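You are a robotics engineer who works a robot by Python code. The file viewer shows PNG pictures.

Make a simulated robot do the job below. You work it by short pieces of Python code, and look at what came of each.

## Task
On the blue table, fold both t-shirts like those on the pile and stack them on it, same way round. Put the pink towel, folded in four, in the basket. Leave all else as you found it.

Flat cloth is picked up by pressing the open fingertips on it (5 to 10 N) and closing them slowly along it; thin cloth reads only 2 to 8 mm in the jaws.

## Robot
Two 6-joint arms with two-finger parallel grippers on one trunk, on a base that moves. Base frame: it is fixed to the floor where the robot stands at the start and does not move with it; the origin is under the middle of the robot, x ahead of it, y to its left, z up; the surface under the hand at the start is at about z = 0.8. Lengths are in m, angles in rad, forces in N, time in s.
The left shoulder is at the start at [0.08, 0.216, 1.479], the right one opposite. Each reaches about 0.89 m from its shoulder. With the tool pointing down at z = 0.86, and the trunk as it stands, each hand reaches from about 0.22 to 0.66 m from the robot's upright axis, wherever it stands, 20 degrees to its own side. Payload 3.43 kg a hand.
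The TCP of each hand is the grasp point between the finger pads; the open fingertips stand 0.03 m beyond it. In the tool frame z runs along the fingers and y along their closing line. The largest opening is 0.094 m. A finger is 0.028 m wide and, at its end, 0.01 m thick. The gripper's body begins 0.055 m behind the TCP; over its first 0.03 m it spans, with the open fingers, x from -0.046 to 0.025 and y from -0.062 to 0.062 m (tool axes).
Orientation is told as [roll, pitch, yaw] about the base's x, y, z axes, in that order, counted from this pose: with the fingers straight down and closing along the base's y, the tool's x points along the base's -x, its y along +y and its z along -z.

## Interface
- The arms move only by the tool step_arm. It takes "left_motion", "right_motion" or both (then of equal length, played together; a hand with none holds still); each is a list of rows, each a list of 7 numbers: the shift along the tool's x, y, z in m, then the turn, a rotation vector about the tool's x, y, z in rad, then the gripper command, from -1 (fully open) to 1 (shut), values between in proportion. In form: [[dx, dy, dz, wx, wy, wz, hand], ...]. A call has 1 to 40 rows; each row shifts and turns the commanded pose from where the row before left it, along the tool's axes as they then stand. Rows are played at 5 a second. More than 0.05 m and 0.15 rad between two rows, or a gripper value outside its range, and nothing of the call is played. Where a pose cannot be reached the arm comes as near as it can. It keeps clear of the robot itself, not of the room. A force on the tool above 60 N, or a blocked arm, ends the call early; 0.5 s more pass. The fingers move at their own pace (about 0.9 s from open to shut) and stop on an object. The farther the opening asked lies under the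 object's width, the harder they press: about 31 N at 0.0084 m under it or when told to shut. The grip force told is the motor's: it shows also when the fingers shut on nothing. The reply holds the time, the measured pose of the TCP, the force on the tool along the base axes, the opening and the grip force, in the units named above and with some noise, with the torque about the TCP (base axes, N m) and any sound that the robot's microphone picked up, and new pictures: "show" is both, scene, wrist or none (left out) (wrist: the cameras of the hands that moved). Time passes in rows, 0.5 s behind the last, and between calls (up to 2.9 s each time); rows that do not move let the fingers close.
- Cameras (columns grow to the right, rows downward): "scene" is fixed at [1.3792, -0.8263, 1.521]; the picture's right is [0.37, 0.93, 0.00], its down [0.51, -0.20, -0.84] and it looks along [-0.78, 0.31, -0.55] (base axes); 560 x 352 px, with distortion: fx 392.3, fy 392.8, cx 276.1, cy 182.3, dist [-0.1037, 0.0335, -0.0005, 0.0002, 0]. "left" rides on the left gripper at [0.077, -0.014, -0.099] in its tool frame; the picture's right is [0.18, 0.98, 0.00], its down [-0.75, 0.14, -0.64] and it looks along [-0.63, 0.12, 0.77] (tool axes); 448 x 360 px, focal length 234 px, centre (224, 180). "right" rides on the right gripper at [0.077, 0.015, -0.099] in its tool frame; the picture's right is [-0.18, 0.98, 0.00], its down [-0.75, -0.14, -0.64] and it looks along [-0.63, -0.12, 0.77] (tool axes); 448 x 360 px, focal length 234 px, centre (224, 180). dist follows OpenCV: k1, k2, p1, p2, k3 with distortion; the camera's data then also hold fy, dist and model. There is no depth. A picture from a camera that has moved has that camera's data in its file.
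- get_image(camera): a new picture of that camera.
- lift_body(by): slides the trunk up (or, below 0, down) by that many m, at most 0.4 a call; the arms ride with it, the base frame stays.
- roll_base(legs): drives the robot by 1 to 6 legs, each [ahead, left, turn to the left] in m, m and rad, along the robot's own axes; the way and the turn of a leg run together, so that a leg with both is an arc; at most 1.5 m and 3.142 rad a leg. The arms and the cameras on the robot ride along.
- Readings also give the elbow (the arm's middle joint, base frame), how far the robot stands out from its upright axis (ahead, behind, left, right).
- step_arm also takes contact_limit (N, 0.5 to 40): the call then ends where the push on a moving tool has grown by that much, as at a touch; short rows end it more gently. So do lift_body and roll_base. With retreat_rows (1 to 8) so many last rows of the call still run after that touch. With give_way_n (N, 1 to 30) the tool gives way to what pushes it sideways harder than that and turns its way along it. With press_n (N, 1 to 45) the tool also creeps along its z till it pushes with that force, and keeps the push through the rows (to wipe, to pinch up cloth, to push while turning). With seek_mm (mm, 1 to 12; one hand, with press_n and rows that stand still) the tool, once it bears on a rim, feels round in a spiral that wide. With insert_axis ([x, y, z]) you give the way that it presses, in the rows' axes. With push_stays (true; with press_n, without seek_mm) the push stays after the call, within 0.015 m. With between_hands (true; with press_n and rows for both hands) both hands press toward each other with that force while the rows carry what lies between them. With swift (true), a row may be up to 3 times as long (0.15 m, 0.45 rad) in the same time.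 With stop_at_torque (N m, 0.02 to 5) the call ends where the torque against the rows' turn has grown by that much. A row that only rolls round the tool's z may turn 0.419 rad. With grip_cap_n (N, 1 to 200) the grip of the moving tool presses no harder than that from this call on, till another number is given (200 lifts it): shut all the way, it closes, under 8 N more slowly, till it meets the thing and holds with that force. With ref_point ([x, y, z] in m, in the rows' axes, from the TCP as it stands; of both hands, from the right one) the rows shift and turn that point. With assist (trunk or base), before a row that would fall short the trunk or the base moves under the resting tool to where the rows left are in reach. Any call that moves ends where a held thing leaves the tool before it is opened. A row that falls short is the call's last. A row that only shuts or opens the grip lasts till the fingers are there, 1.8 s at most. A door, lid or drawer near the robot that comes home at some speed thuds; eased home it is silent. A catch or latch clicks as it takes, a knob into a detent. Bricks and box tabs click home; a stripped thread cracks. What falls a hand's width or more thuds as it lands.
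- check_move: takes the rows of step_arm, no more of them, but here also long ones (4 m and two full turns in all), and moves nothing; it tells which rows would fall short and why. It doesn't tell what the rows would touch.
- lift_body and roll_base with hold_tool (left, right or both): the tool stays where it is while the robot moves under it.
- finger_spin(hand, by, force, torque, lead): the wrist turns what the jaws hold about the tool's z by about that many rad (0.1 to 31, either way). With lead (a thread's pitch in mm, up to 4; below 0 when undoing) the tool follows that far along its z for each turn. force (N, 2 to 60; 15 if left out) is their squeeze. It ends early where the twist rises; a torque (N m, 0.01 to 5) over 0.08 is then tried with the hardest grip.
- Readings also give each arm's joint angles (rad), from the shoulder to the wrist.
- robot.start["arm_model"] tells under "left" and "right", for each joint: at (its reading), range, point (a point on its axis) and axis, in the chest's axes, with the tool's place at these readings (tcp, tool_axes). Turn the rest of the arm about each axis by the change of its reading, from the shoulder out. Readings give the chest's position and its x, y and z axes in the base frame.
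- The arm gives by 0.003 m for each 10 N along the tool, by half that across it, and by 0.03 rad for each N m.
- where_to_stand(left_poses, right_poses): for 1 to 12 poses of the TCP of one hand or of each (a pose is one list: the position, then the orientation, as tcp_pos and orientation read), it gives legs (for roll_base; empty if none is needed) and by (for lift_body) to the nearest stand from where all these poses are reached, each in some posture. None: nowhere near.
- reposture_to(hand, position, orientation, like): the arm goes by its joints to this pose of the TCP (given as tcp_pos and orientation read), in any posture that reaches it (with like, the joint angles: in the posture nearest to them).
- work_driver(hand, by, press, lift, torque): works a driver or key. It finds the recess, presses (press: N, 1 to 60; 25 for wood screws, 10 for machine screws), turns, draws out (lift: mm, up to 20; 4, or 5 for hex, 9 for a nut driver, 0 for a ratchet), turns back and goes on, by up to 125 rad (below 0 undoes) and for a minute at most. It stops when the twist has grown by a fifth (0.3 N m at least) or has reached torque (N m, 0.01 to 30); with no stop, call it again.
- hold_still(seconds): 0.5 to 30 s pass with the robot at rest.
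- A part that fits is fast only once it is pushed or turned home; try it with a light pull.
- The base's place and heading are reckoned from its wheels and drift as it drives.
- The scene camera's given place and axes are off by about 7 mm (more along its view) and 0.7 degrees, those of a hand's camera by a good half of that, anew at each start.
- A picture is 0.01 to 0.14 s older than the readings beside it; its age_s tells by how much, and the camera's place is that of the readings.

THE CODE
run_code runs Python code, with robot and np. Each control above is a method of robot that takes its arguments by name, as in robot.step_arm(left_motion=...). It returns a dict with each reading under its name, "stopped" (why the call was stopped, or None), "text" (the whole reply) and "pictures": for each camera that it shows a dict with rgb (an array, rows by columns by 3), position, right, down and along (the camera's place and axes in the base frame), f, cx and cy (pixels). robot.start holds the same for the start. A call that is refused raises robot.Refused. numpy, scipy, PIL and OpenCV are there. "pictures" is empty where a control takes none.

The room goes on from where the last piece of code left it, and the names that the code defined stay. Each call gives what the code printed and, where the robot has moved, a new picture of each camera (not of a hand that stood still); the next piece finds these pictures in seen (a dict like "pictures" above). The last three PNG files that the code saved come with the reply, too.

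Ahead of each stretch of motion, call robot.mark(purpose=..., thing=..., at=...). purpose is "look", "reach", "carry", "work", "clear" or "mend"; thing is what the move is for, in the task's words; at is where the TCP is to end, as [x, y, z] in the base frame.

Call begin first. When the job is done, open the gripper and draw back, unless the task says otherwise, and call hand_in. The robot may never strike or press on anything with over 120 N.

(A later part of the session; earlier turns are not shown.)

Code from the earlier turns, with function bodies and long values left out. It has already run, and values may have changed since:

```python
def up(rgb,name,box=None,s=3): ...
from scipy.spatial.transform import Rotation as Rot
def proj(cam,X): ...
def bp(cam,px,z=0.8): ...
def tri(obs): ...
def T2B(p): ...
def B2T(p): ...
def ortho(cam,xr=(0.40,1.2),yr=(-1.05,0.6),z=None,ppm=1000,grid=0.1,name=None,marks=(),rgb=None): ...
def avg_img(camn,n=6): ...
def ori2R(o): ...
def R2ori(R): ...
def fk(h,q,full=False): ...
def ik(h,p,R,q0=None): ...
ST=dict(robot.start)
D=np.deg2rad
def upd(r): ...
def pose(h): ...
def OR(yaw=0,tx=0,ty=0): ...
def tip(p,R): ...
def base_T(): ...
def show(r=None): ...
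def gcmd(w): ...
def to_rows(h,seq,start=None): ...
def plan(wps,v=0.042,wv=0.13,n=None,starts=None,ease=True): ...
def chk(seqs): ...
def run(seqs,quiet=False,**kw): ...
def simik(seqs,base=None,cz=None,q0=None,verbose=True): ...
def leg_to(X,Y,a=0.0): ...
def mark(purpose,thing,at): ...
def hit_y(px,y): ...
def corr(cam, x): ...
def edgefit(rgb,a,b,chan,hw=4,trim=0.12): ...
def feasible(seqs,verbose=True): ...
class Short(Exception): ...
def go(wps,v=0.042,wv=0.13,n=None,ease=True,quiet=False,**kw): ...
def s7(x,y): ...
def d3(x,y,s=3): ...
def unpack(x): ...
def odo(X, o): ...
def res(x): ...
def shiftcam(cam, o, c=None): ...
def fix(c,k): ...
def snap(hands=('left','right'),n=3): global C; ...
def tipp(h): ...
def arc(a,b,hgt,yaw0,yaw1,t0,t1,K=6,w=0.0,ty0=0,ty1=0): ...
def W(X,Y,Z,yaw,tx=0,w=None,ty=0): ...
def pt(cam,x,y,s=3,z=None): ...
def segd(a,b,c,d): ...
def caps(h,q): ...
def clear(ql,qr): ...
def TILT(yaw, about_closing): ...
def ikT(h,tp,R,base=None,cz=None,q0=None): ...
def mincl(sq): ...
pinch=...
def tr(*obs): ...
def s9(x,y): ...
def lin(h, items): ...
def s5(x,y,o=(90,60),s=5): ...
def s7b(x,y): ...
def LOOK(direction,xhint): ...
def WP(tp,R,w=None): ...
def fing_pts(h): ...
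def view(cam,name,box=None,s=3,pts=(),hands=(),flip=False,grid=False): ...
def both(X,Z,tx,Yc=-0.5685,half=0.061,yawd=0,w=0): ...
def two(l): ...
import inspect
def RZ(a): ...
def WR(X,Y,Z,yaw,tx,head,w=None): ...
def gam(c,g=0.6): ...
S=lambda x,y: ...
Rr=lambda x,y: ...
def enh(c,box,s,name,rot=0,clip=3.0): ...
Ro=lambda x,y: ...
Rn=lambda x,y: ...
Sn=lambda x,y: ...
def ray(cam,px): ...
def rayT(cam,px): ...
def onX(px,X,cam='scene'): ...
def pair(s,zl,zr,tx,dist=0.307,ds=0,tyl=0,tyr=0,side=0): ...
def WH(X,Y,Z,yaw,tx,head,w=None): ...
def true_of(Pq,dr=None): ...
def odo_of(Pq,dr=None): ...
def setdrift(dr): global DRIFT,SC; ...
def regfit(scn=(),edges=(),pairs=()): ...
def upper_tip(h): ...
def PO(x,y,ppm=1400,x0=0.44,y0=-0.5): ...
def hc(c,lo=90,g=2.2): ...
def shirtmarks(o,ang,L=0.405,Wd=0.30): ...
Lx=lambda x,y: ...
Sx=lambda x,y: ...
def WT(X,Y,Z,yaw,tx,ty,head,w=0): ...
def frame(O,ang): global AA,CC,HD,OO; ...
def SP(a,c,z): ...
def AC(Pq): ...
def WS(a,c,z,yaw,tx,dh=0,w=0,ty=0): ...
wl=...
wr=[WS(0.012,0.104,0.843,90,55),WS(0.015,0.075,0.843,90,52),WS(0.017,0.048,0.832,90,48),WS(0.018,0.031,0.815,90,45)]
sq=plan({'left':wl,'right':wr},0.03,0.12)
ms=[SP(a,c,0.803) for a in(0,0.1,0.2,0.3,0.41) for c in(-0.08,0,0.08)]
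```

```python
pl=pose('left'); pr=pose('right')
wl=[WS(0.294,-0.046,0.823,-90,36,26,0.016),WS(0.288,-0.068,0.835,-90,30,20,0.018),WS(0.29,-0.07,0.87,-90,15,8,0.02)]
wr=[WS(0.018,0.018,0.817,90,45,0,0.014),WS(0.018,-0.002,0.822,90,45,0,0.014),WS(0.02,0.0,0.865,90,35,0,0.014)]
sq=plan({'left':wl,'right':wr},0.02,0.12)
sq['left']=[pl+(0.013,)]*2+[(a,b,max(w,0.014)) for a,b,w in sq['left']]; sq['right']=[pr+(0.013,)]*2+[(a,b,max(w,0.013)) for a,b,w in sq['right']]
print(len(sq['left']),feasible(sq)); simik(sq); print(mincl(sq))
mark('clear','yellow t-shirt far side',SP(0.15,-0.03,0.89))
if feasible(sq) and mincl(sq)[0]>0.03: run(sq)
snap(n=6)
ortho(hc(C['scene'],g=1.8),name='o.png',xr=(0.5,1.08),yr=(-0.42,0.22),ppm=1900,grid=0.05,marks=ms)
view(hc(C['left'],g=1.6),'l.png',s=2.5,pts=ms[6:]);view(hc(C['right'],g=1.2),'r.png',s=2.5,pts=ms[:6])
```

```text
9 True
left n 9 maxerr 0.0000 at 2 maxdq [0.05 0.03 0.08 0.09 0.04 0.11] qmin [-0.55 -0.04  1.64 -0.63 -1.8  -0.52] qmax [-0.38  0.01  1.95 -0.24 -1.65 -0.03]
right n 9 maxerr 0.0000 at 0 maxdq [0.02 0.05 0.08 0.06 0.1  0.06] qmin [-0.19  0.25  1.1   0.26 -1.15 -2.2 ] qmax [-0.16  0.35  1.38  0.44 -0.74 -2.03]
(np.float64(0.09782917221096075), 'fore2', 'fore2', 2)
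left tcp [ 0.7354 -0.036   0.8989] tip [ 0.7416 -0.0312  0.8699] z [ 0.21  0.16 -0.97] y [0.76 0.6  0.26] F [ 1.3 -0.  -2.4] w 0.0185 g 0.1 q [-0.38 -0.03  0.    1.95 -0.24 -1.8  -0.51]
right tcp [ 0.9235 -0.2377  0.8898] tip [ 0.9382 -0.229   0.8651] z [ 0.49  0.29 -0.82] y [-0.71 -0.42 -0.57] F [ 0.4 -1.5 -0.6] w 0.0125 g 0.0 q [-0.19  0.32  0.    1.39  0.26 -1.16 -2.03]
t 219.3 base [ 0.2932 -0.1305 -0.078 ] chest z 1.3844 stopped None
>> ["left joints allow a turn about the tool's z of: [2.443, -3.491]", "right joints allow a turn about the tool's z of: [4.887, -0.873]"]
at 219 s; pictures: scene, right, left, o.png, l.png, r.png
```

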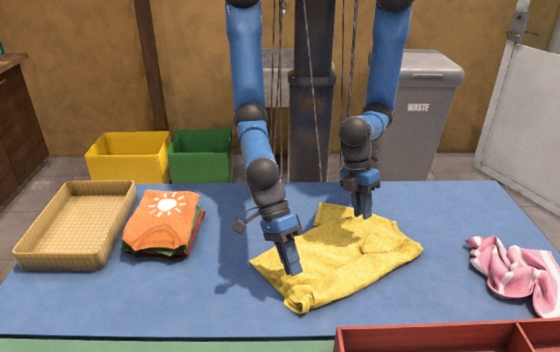

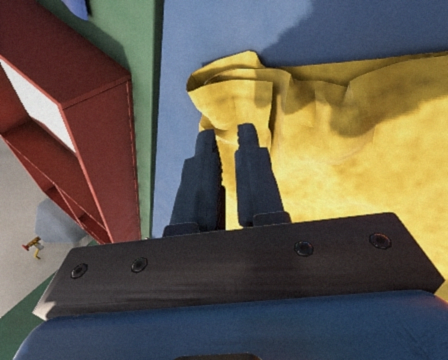

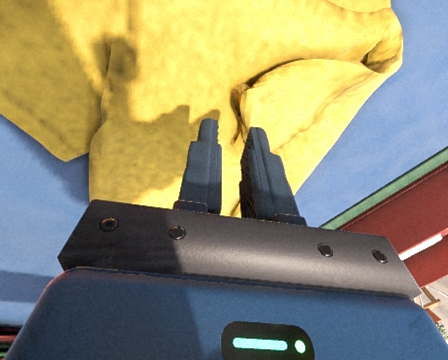

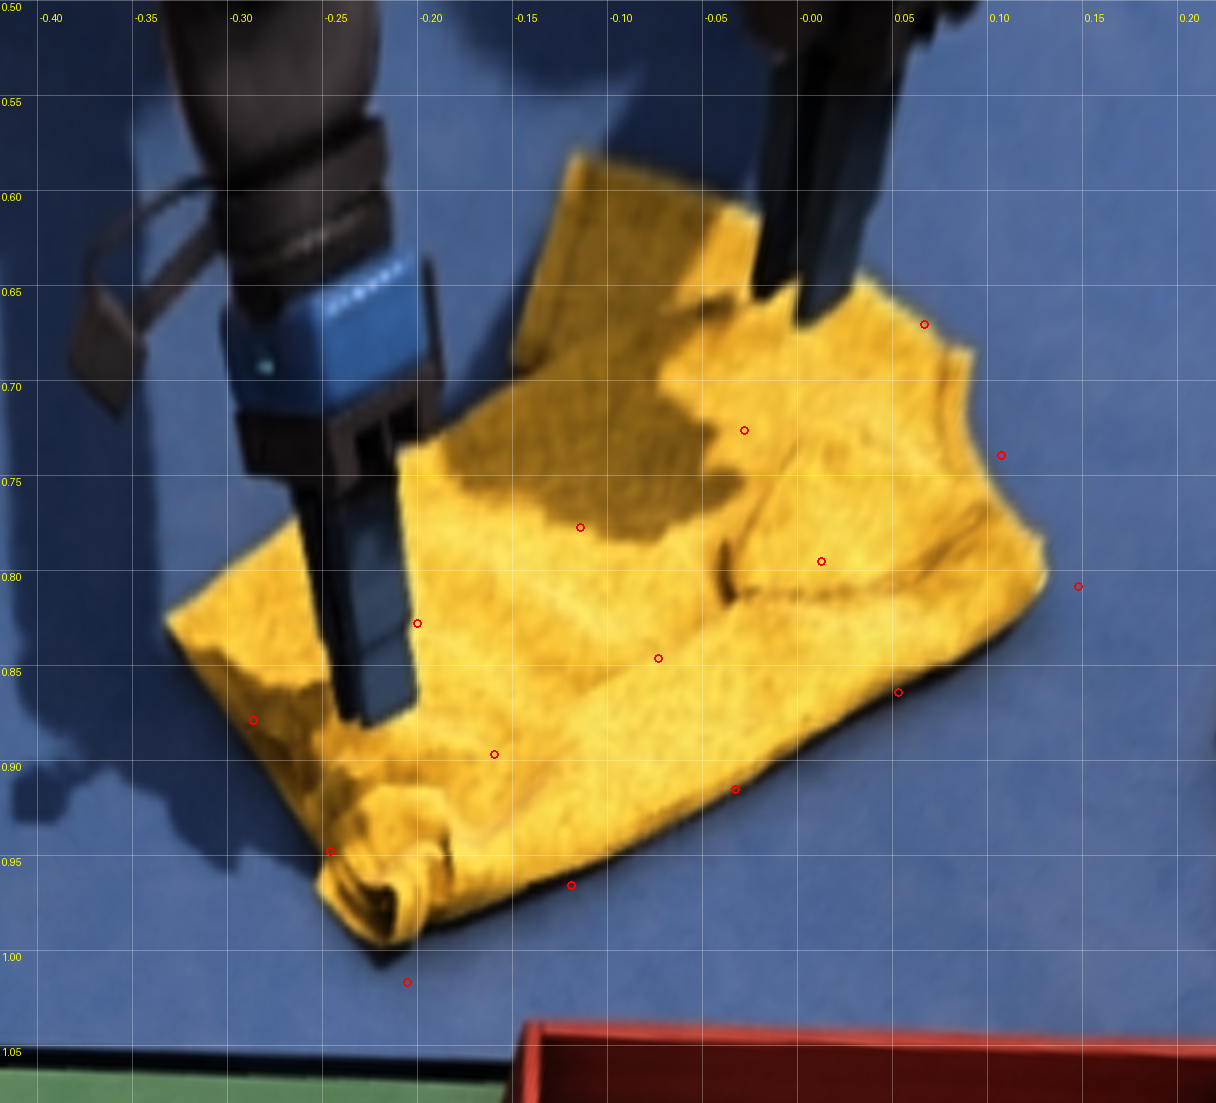

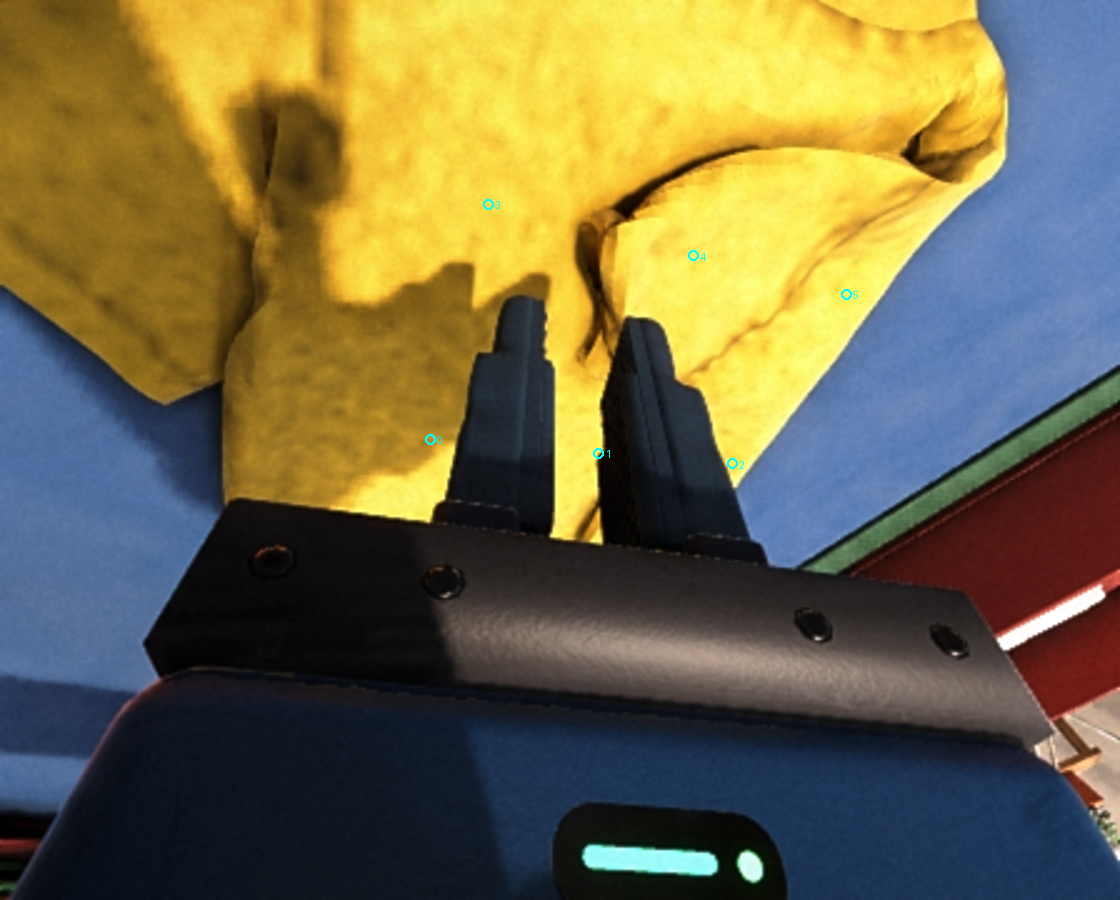

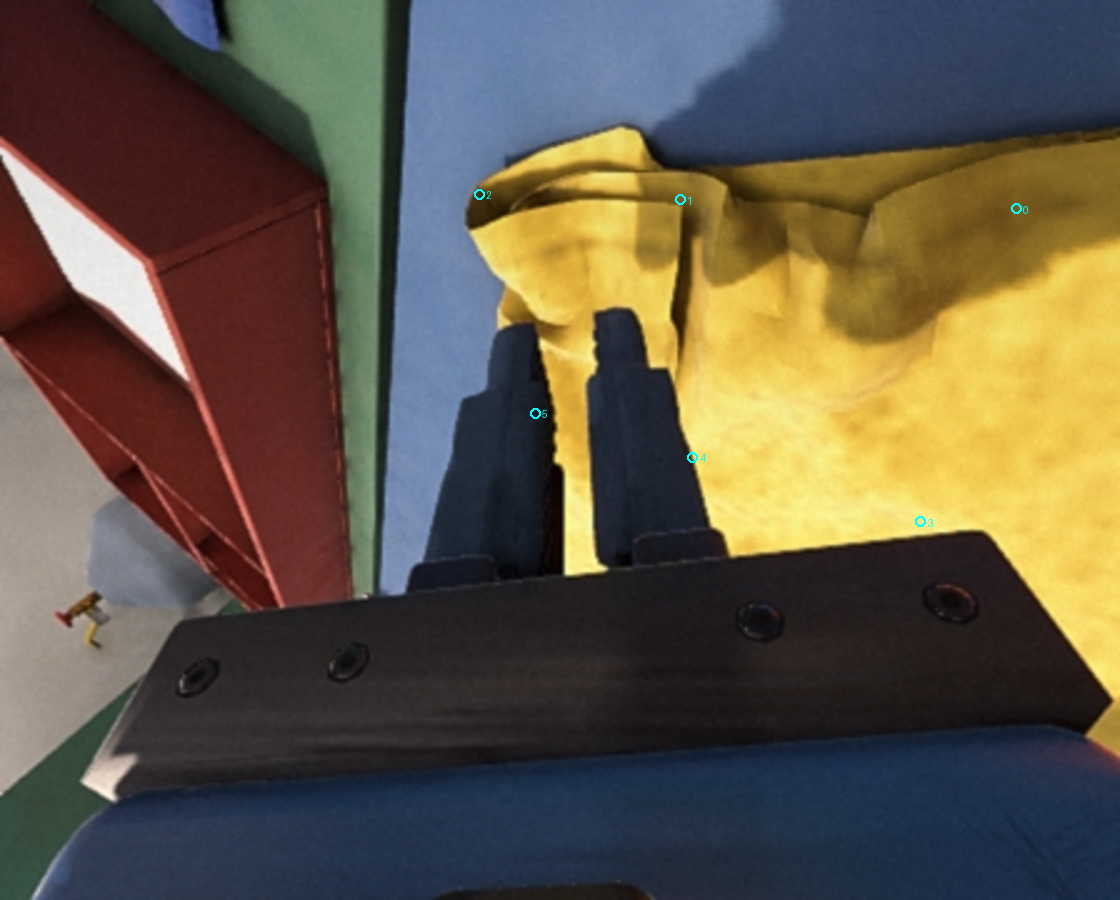

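```python
wl=[WS(0.30,-0.025,0.845,-90,5,8,0.018),WS(0.303,-0.015,0.810,-90,2,8,0.018)]
wr=[WS(0.016,0.045,0.848,90,32,0,0.004),WS(0.016,0.056,0.811,90,32,0,0.004)]
sq=plan({'left':wl,'right':wr},0.02,0.12)
wl2=[WS(0.303,-0.015,0.810,-90,2,8,0.018)]*1+[WS(0.303,-0.02,0.83,-90,2,8,0.02),WS(0.30,-0.06,0.86,-90,2,10,0.026)]
wr2=[WS(0.04,0.058,0.812,90,31,0,0.004),WS(0.075,0.056,0.813,90,30,0,0.004),WS(0.08,0.04,0.85,90,28,0,0.012)]
sq2=plan({'left':wl2,'right':wr2},0.018,0.12,starts={h:sq[h][-1] for h in sq})
sq={h:sq[h]+[sq[h][-1]]+sq2[h] for h in sq}
print(len(sq['left']),feasible(sq)); simik(sq); print(mincl(sq))
mark('work','yellow t-shirt far side',SP(0.04,0.045,0.84))
if feasible(sq) and mincl(sq)[0]>0.03: run(sq)
snap(n=6)
ortho(hc(C['scene'],g=1.8),name='o.png',xr=(0.5,1.08),yr=(-0.42,0.22),ppm=1900,grid=0.05,marks=ms)
view(hc(C['left'],g=1.6),'l.png',s=2.5,pts=ms[6:]);view(hc(C['right'],g=1.2),'r.png',s=2.5,pts=ms[:6])
```

```text
16 True
left n 16 maxerr 0.0000 at 14 maxdq [0.07 0.03 0.06 0.05 0.04 0.05] qmin [-0.33 -0.01  1.64 -0.21 -1.89 -0.71] qmax [-0.12  0.1   1.93 -0.03 -1.72 -0.55]
right n 16 maxerr 0.0000 at 6 maxdq [0.04 0.06 0.09 0.03 0.07 0.05] qmin [-0.35  0.36  0.85  0.13 -1.16 -2.05] qmax [-0.2   0.56  1.33  0.25 -0.9  -1.85]
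(np.float64(0.1256907522827711), 'wr', 'fore2', 15)
left tcp [ 0.7435 -0.0187  0.8901] tip [ 0.7441 -0.018   0.8601] z [ 0.02  0.02 -1.  ] y [0.76 0.65 0.03] F [ 0.8  0.6 -3.7] w 0.0251 g 0.1 q [-0.22  0.04  0.    1.87 -0.03 -1.9  -0.58]
right tcp [ 0.9293 -0.1636  0.8761] tip [ 0.9415 -0.1564  0.8497] z [ 0.41  0.24 -0.88] y [-0.76 -0.45 -0.47] F [ 0.2 -1.2 -1.2] w 0.0125 g 0.1 q [-0.35  0.44  0.    1.2   0.14 -1.16 -1.86]
t 223.1 base [ 0.2932 -0.1305 -0.078 ] chest z 1.3845 stopped None
>> ["left joints allow a turn about the tool's z of: [2.269, -3.491]", "right joints allow a turn about the tool's z of: [4.712, -1.047]"]
at 223 s; pictures: scene, right, left, o.png, l.png, r.png
```

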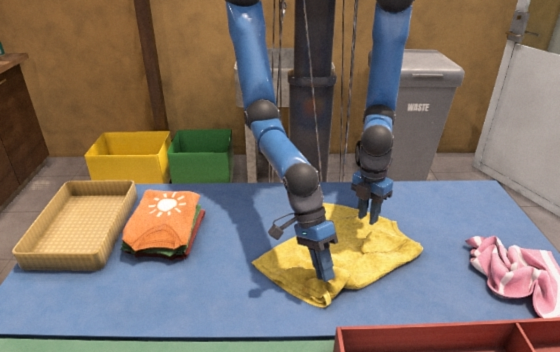

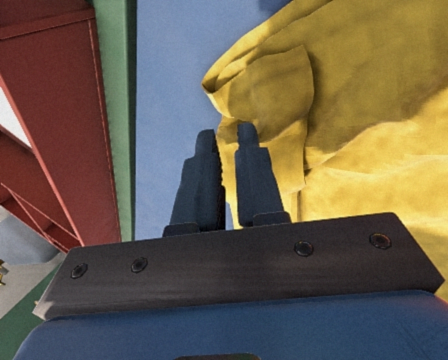

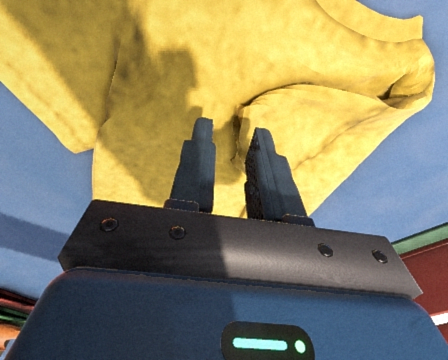

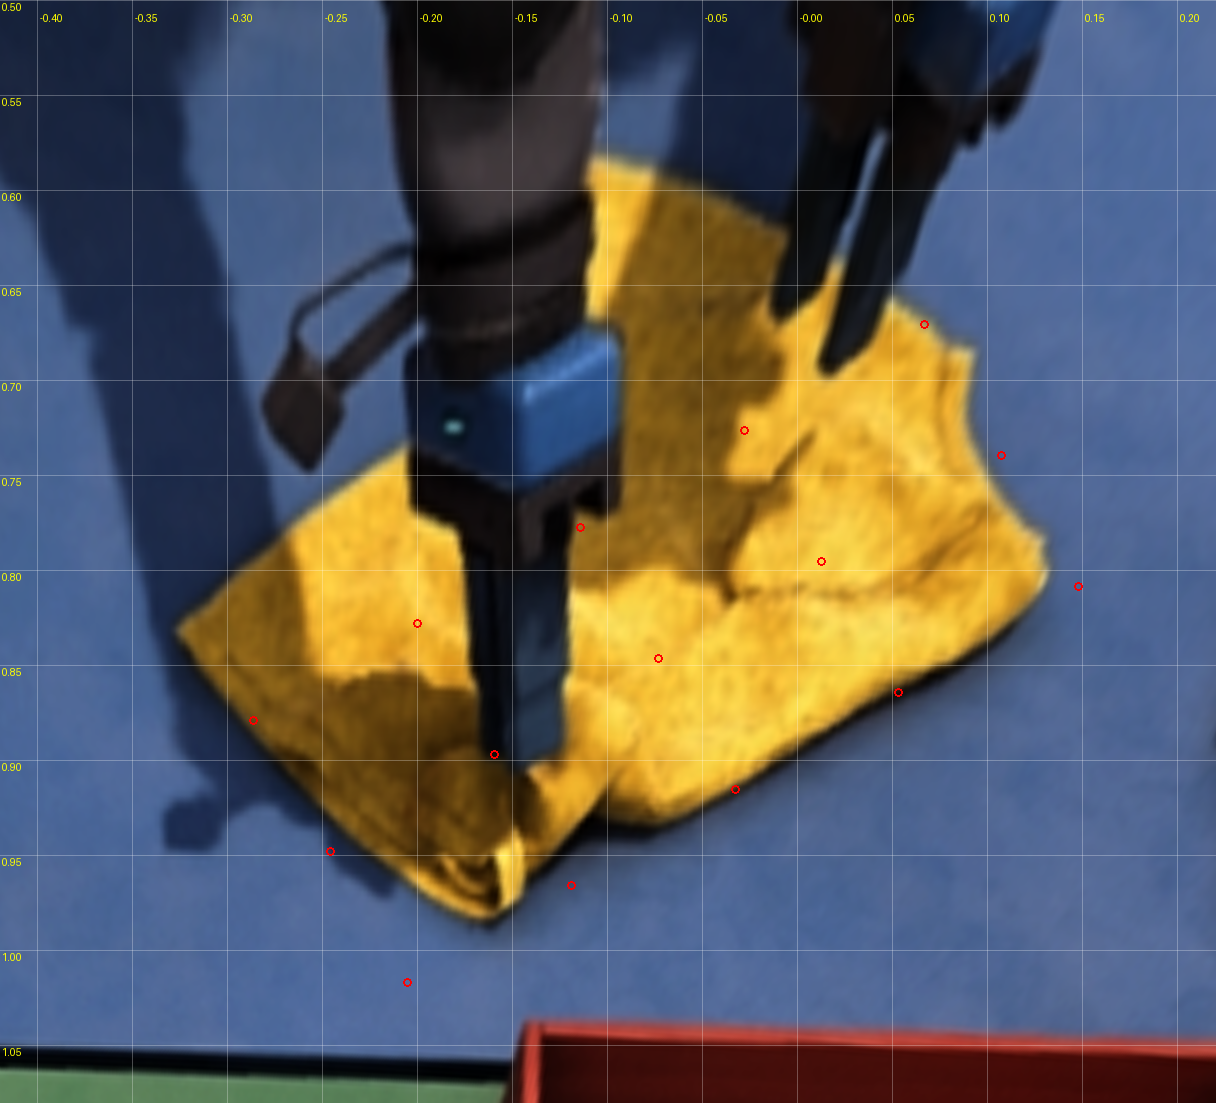

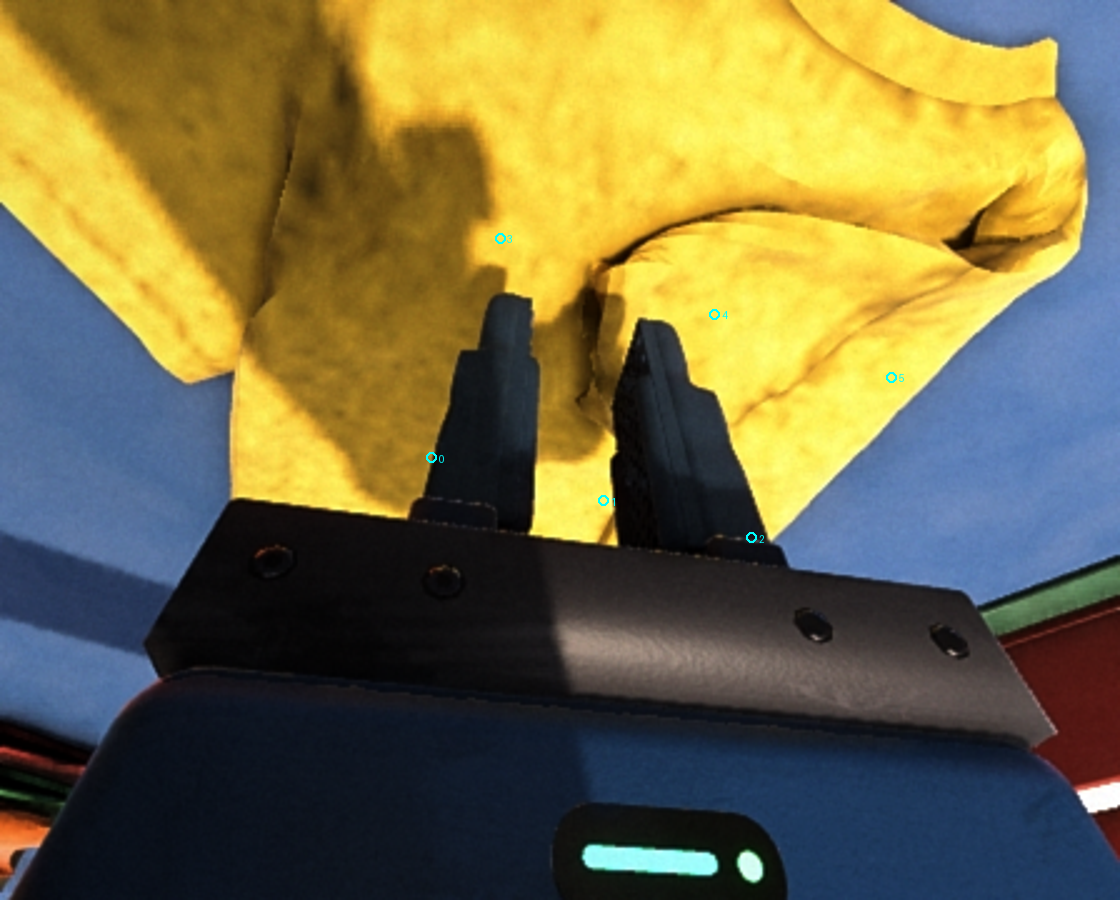

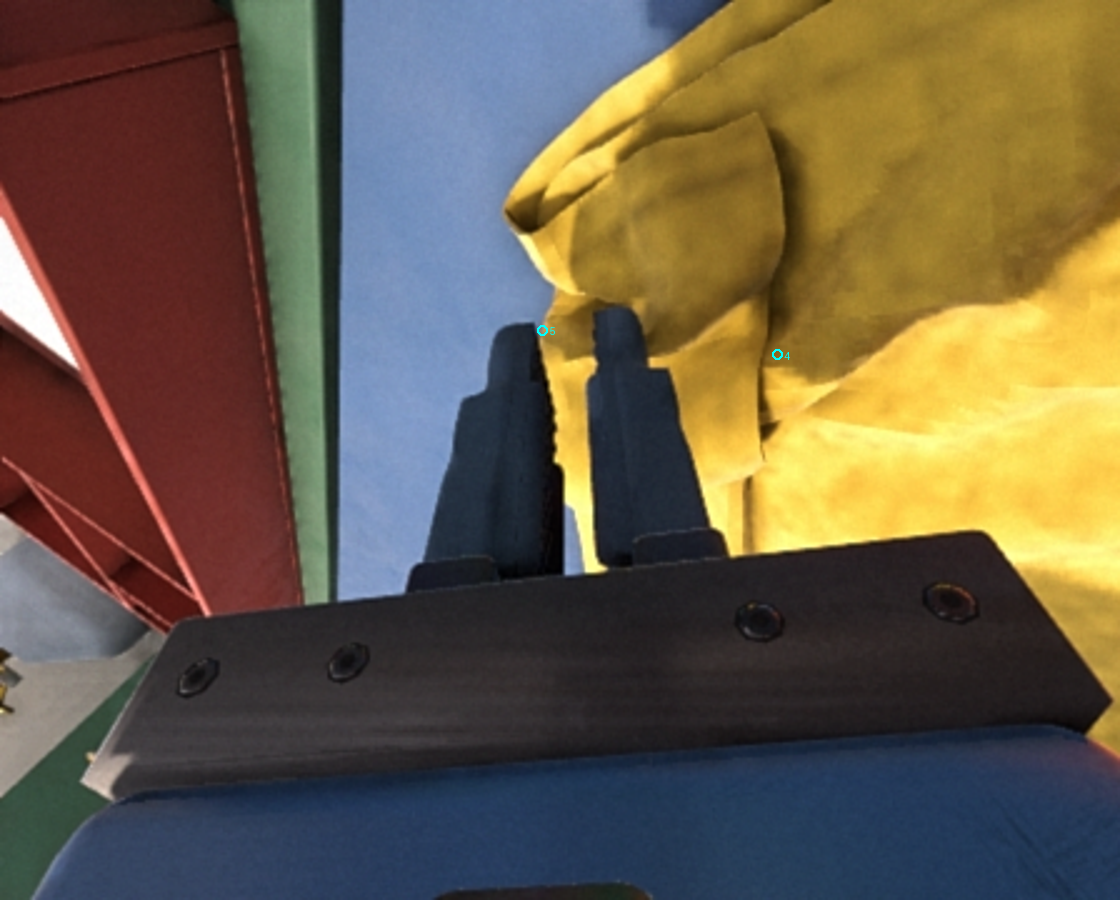

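```python
wr=[WS(0.074,0.056,0.83,90,30,0,0.004),WS(0.073,0.057,0.811,90,30,0,0.004)]
sq=plan({'right':wr},0.02,0.12)
wr2=[WS(0.04,0.060,0.811,90,31,0,0.004),WS(0.004,0.062,0.811,90,32,0,0.004)]
sq2=plan({'right':wr2},0.02,0.12,starts={'right':sq['right'][-1]})
sq3=plan({'right':[WS(0.004,0.056,0.835,90,31,0,0.01),WS(0.008,0.0,0.865,90,22,2,0.02)]},0.025,0.12,starts={'right':sq2['right'][-1]})
sq={'right':sq['right']+sq2['right']+sq3['right']}
print(len(sq['right']),feasible(sq)); simik(sq); print(mincl(sq))
mark('mend','yellow t-shirt hem corner',SP(0.004,0.05,0.84))
if feasible(sq) and mincl(sq)[0]>0.03: run(sq)
snap(n=6)
ortho(hc(C['scene'],g=1.8),name='o.png',xr=(0.5,1.08),yr=(-0.42,0.22),ppm=1900,grid=0.05,marks=ms)
view(hc(C['right'],g=1.2),'r.png',s=2.5,pts=ms[:6])
```

```text
14 True
right n 14 maxerr 0.0000 at 2 maxdq [0.03 0.04 0.12 0.03 0.14 0.05] qmin [-0.35  0.47  0.77  0.14 -1.35 -2.08] qmax [-0.2   0.61  1.22  0.27 -0.87 -1.86]
(np.float64(0.11880040099181415), 'body', 'fore2', 3)
left tcp [ 0.7434 -0.0188  0.8903] tip [ 0.7441 -0.0181  0.8603] z [ 0.02  0.02 -1.  ] y [0.76 0.65 0.03] F [ 0.9  0.2 -3.6] w 0.0251 g 0.0 q [-0.22  0.04  0.    1.87 -0.03 -1.9  -0.58]
right tcp [ 0.9335 -0.2451  0.8935] tip [ 0.943  -0.2392  0.8657] z [ 0.32  0.2  -0.93] y [-0.78 -0.5  -0.37] F [ 0.2 -1.3 -0.1] w 0.0201 g 0.1 q [-0.2   0.47  0.    1.24  0.16 -1.36 -2.02]
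t 226.3 base [ 0.2932 -0.1305 -0.078 ] chest z 1.3845 stopped None
>> ["right joints allow a turn about the tool's z of: [4.887, -0.873]"]
at 226 s; pictures: scene, right, o.png, r.png
```

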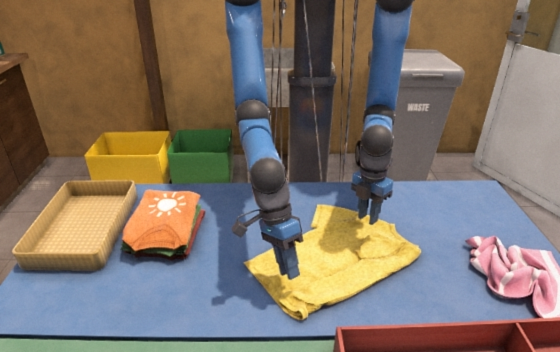

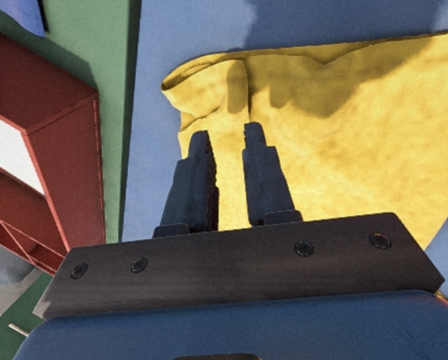

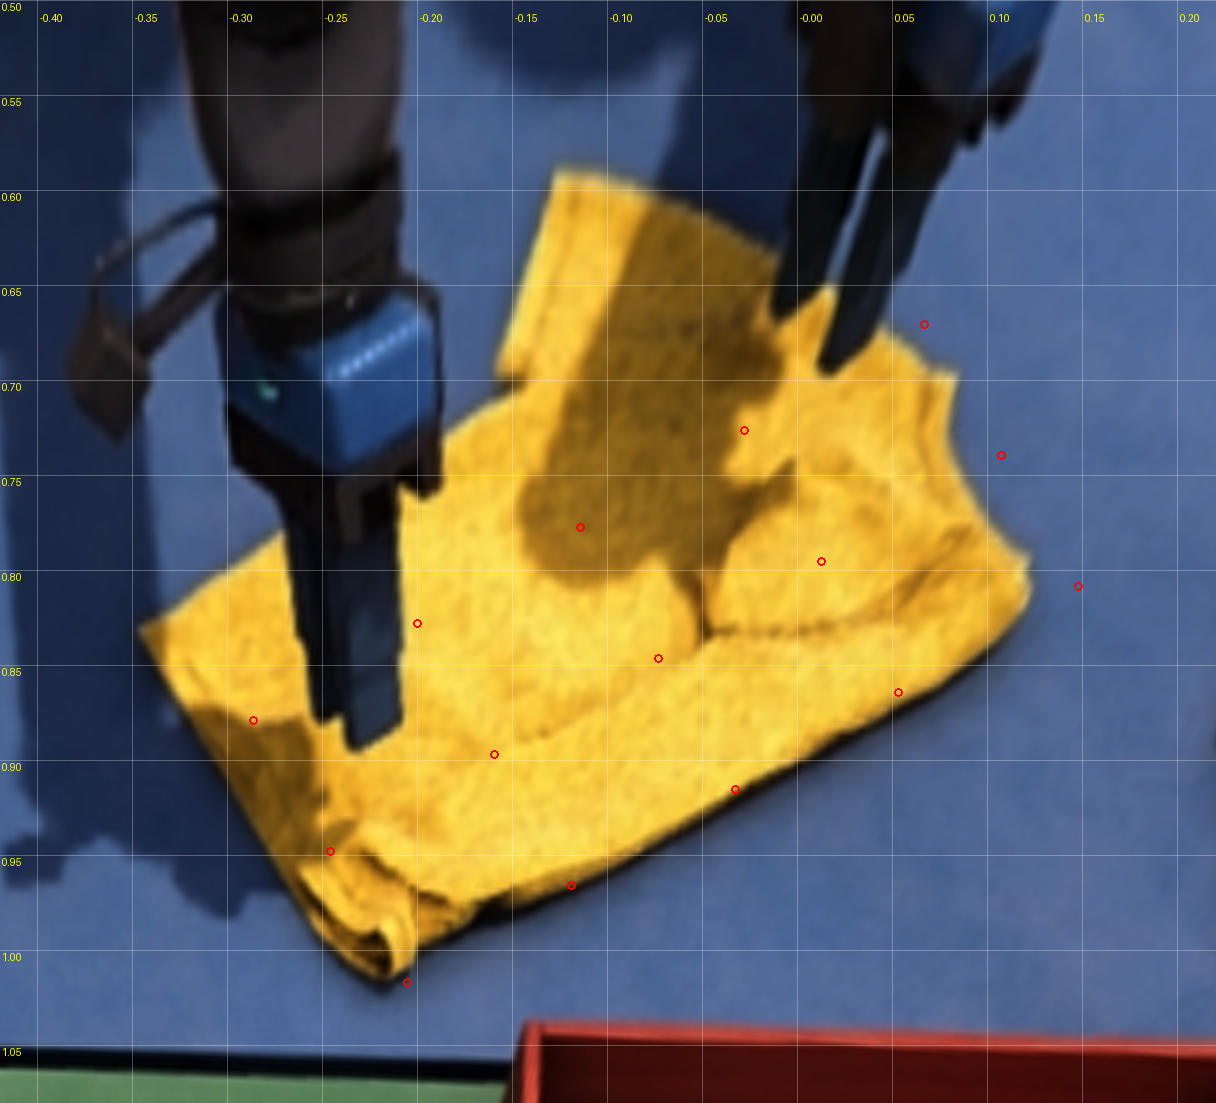

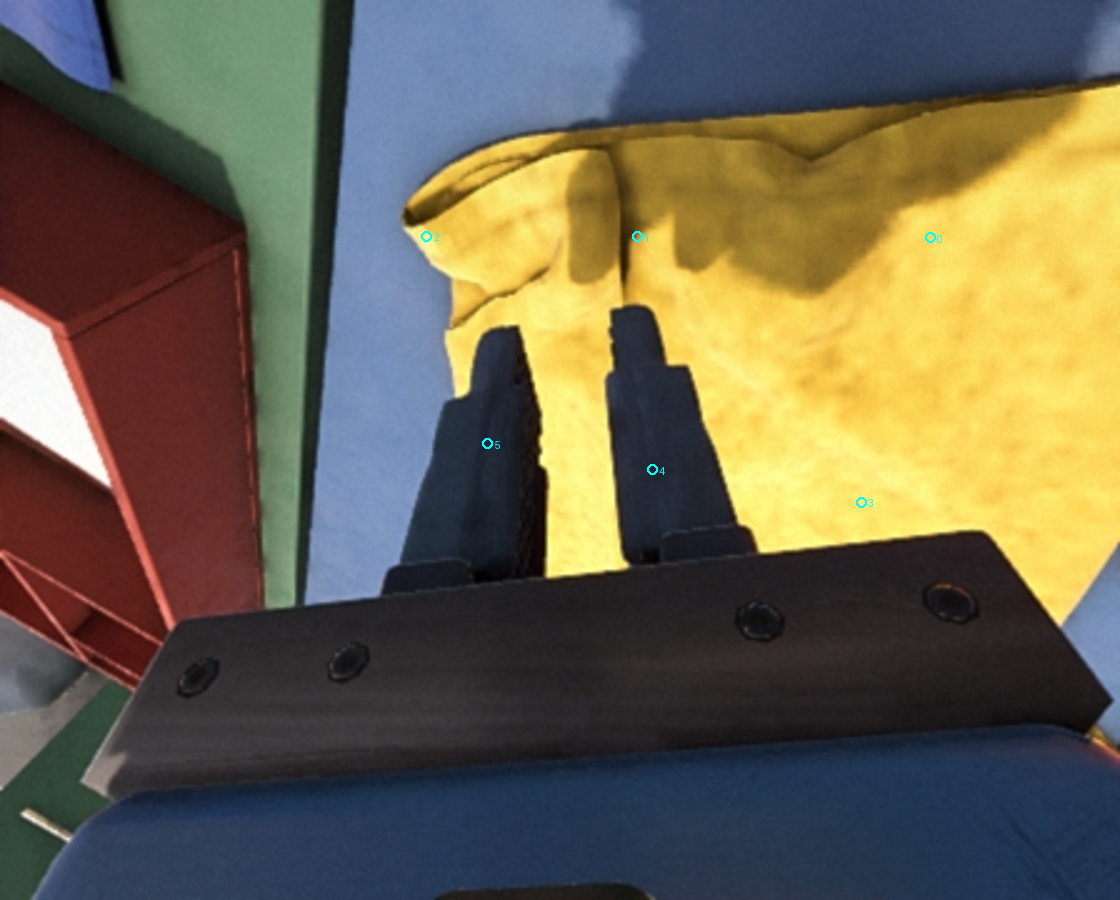

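```python
def ikb(h,wp,b,cz,q=None):
    Rb=Rot.from_euler('z',b[2]).as_matrix(); return ik(h,Rb.T@(wp[0]-[b[0],b[1],cz]),Rb.T@wp[1],np.array(ST[h+'_joint angles']) if q is None else q)
b=base_T()
for cz in (1.385,1.43,1.47,1.5):
  for dc in (0.0,0.08,0.14):
    res=[]
    for h,a,c,yaw in (('left',0.285,0.035,-90),('right',-0.01,-0.04,90)):
        best=None
        for t in range(10,-50,-5):
            q,e=ikb(h,WS(a,c-dc,0.815,yaw,t),b,cz)
            if e<0.0005: best=t
        res.append(best)
    e0=[round(ikb('left',WS(0.285,-0.21,0.803,-90,0),b,cz)[1],4),round(ikb('right',WS(-0.01,-0.13,0.803,90,0),b,cz)[1],4)]
    print(cz,dc,res,e0)
```

```text
1.385 0.0 [-35, -5] [np.float64(0.0), np.float64(0.0)]
1.385 0.08 [-45, -20] [np.float64(0.0), np.float64(0.0)]
1.385 0.14 [-25, -35] [np.float64(0.0), np.float64(0.0)]
1.43 0.0 [-30, 0] [np.float64(0.0), np.float64(0.0)]
1.43 0.08 [-40, -15] [np.float64(0.0), np.float64(0.0)]
1.43 0.14 [-45, -25] [np.float64(0.0), np.float64(0.0)]
1.47 0.0 [-20, 10] [np.float64(0.0), np.float64(0.0)]
1.47 0.08 [-35, -10] [np.float64(0.0), np.float64(0.0)]
1.47 0.14 [-45, -20] [np.float64(0.0), np.float64(0.0)]
1.5 0.0 [-15, None] [np.float64(0.0), np.float64(0.0)]
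1.5 0.08 [-30, -5] [np.float64(0.0), np.float64(0.0)]
1.5 0.14 [-40, -15] [np.float64(0.0), np.float64(0.0)]
at 226 s; pictures: none, as the robot has not moved
```

```python
wl=[WS(0.29,-0.16,0.86,-90,0,4,0.034),WS(0.283,-0.2155,0.822,-90,0,0,0.034)]
wr=[WS(0.0,-0.08,0.86,90,8,0,0.034),WS(-0.009,-0.124,0.822,90,0,0,0.034)]
sq=plan({'left':wl,'right':wr},0.035,0.13)
print(len(sq['left']),feasible(sq)); simik(sq); print(mincl(sq))
mark('reach','yellow t-shirt near side',SP(0.14,-0.17,0.835))
if feasible(sq) and mincl(sq)[0]>0.03: run(sq)
snap(n=4)
def foot(h,z=0.803):
    p,R=pose(h); t=tipp(h); w=ST[h+'_gripper_width']/2; out=[]
    for s in(-1,1):
        for x in(-0.014,0.014):
            for y in (w,w+0.01): q=t+R[:,0]*x+R[:,1]*s*y; out.append([q[0],q[1],z])
    return out
for h in('left','right'):
    t=tipp(h); ortho(C[h],name=h[0]+'.png',xr=(t[0]-0.1,t[0]+0.1),yr=(t[1]-0.1,t[1]+0.1),ppm=4000,grid=0.02,z=0.803,marks=foot(h))
```

```text
7 True
left n 7 maxerr 0.0000 at 1 maxdq [0.08 0.04 0.05 0.01 0.05 0.05] qmin [-0.61 -0.16  1.9  -0.03 -1.92 -0.57] qmax [-0.24  0.01  2.02  0.   -1.8  -0.35]
right n 7 maxerr 0.0000 at 4 maxdq [0.01 0.02 0.05 0.03 0.09 0.02] qmin [-0.2   0.39  1.26  0.   -1.68 -2.03] qmax [-0.15  0.46  1.36  0.14 -1.41 -2.  ]
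(np.float64(0.12875569689845406), 'fore2', 'fore', 6)
left tcp [ 0.6186 -0.1117  0.8518] tip [ 0.6187 -0.1117  0.8218] z [ 0. -0. -1.] y [0.86 0.51 0.  ] F [ 0.1 -0.2 -2.6] w 0.0323 g 0.0 q [-0.62 -0.15  0.    1.96  0.   -1.8  -0.33]
right tcp [ 0.846  -0.3169  0.8512] tip [ 0.8459 -0.317   0.8212] z [-0. -0. -1.] y [-0.86 -0.5   0.  ] F [-0.2  0.   0.1] w 0.0343 g 0.0 q [-0.14  0.39  0.    1.28 -0.   -1.67 -2.03]
t 228.1 base [ 0.2932 -0.1305 -0.078 ] chest z 1.3845 stopped None
>> ["left joints allow a turn about the tool's z of: [2.618, -3.316]", "right joints allow a turn about the tool's z of: [4.887, -0.873]"]
at 228 s; pictures: scene, right, left, l.png, r.png
```

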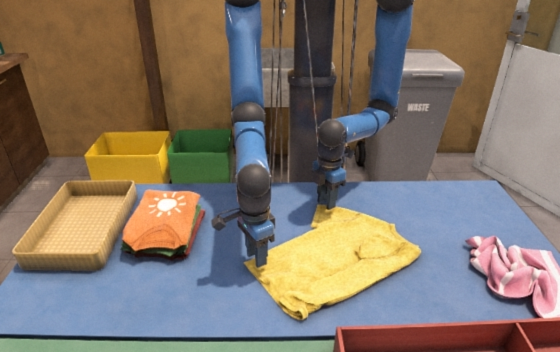

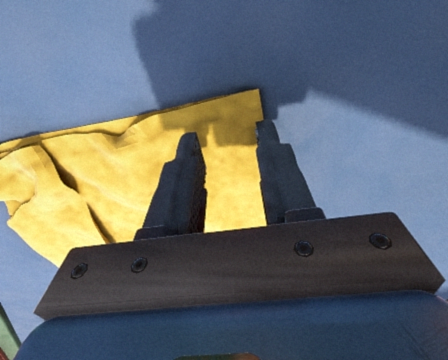

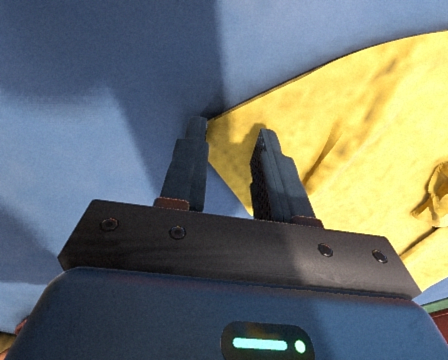

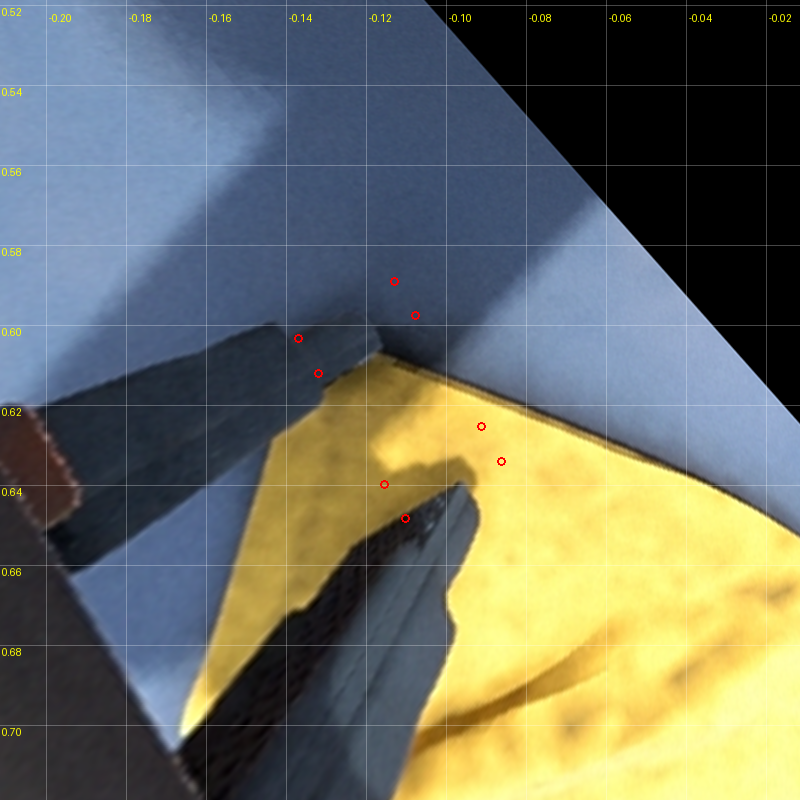

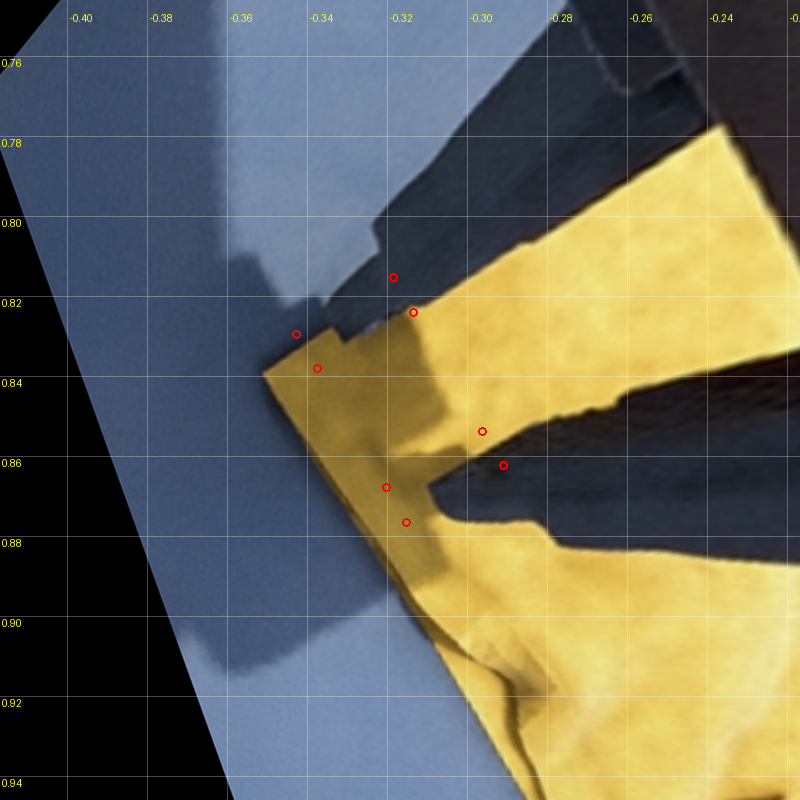

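```python
go({'left':[WH(0.632,-0.118,0.808,-90,0,HD,0.034)],'right':[WH(0.851,-0.3198,0.808,90,0,HD,0.034)]},v=0.012,quiet=True)
r=pinch({'left':0.014*CC,'right':0.014*CC},f=8,nstill=3)
print(AC(tipp('left')),AC(tipp('right')))
```

```text
left tcp [ 0.6432 -0.1121  0.8326] tip [ 0.643  -0.1122  0.8026] z [-0.01 -0.   -1.  ] y [ 0.86  0.51 -0.01] F [-2.1 -0.7  8. ] w 0.0033 g 3.4 q [-0.57 -0.1   0.    1.84  0.01 -1.74 -0.39]
right tcp [ 0.8626 -0.3126  0.833 ] tip [ 0.8627 -0.3126  0.803 ] z [ 0.  0. -1.] y [-0.86 -0.51 -0.  ] F [-2.9 -2.2  8. ] w 0.0046 g 31.3 q [-0.15  0.45  0.    1.12  0.   -1.57 -2.04]
t 232.4 base [ 0.2931 -0.1306 -0.078 ] chest z 1.3845 stopped None
>> ["left joints allow a turn about the tool's z of: [2.618, -3.316]", "right joints allow a turn about the tool's z of: [4.887, -0.873]"]
[ 0.2701 -0.1949] [-0.014  -0.1073]
at 232 s; pictures: scene, right, left
```

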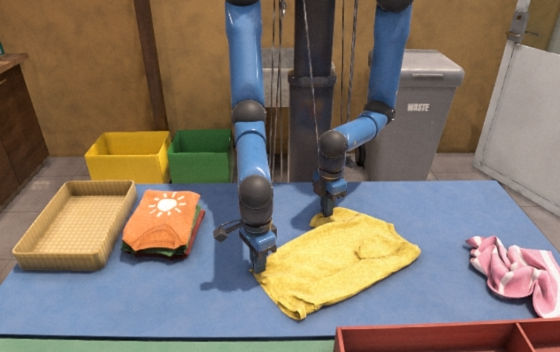

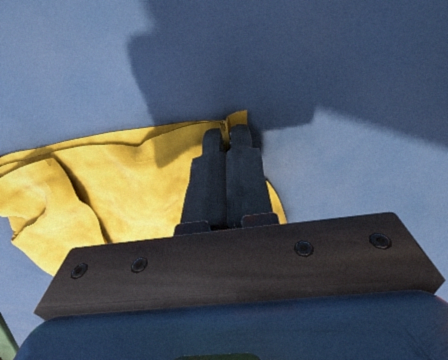

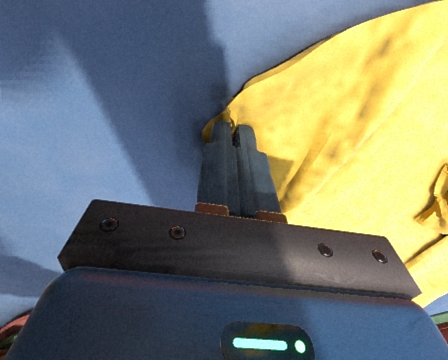

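```python
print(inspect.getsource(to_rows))
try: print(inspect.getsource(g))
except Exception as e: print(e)
snap(n=3)
enh(C['left'],(160,70,300,190),7,'l.png',clip=1.5); enh(C['right'],(160,70,300,190),7,'r.png',clip=1.5)
```

```text
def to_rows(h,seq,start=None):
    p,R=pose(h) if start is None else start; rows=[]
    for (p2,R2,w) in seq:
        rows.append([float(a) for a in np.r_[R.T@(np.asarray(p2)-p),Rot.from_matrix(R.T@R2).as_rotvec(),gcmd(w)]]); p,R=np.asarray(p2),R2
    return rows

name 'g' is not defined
at 232 s; pictures: l.png, r.png
```

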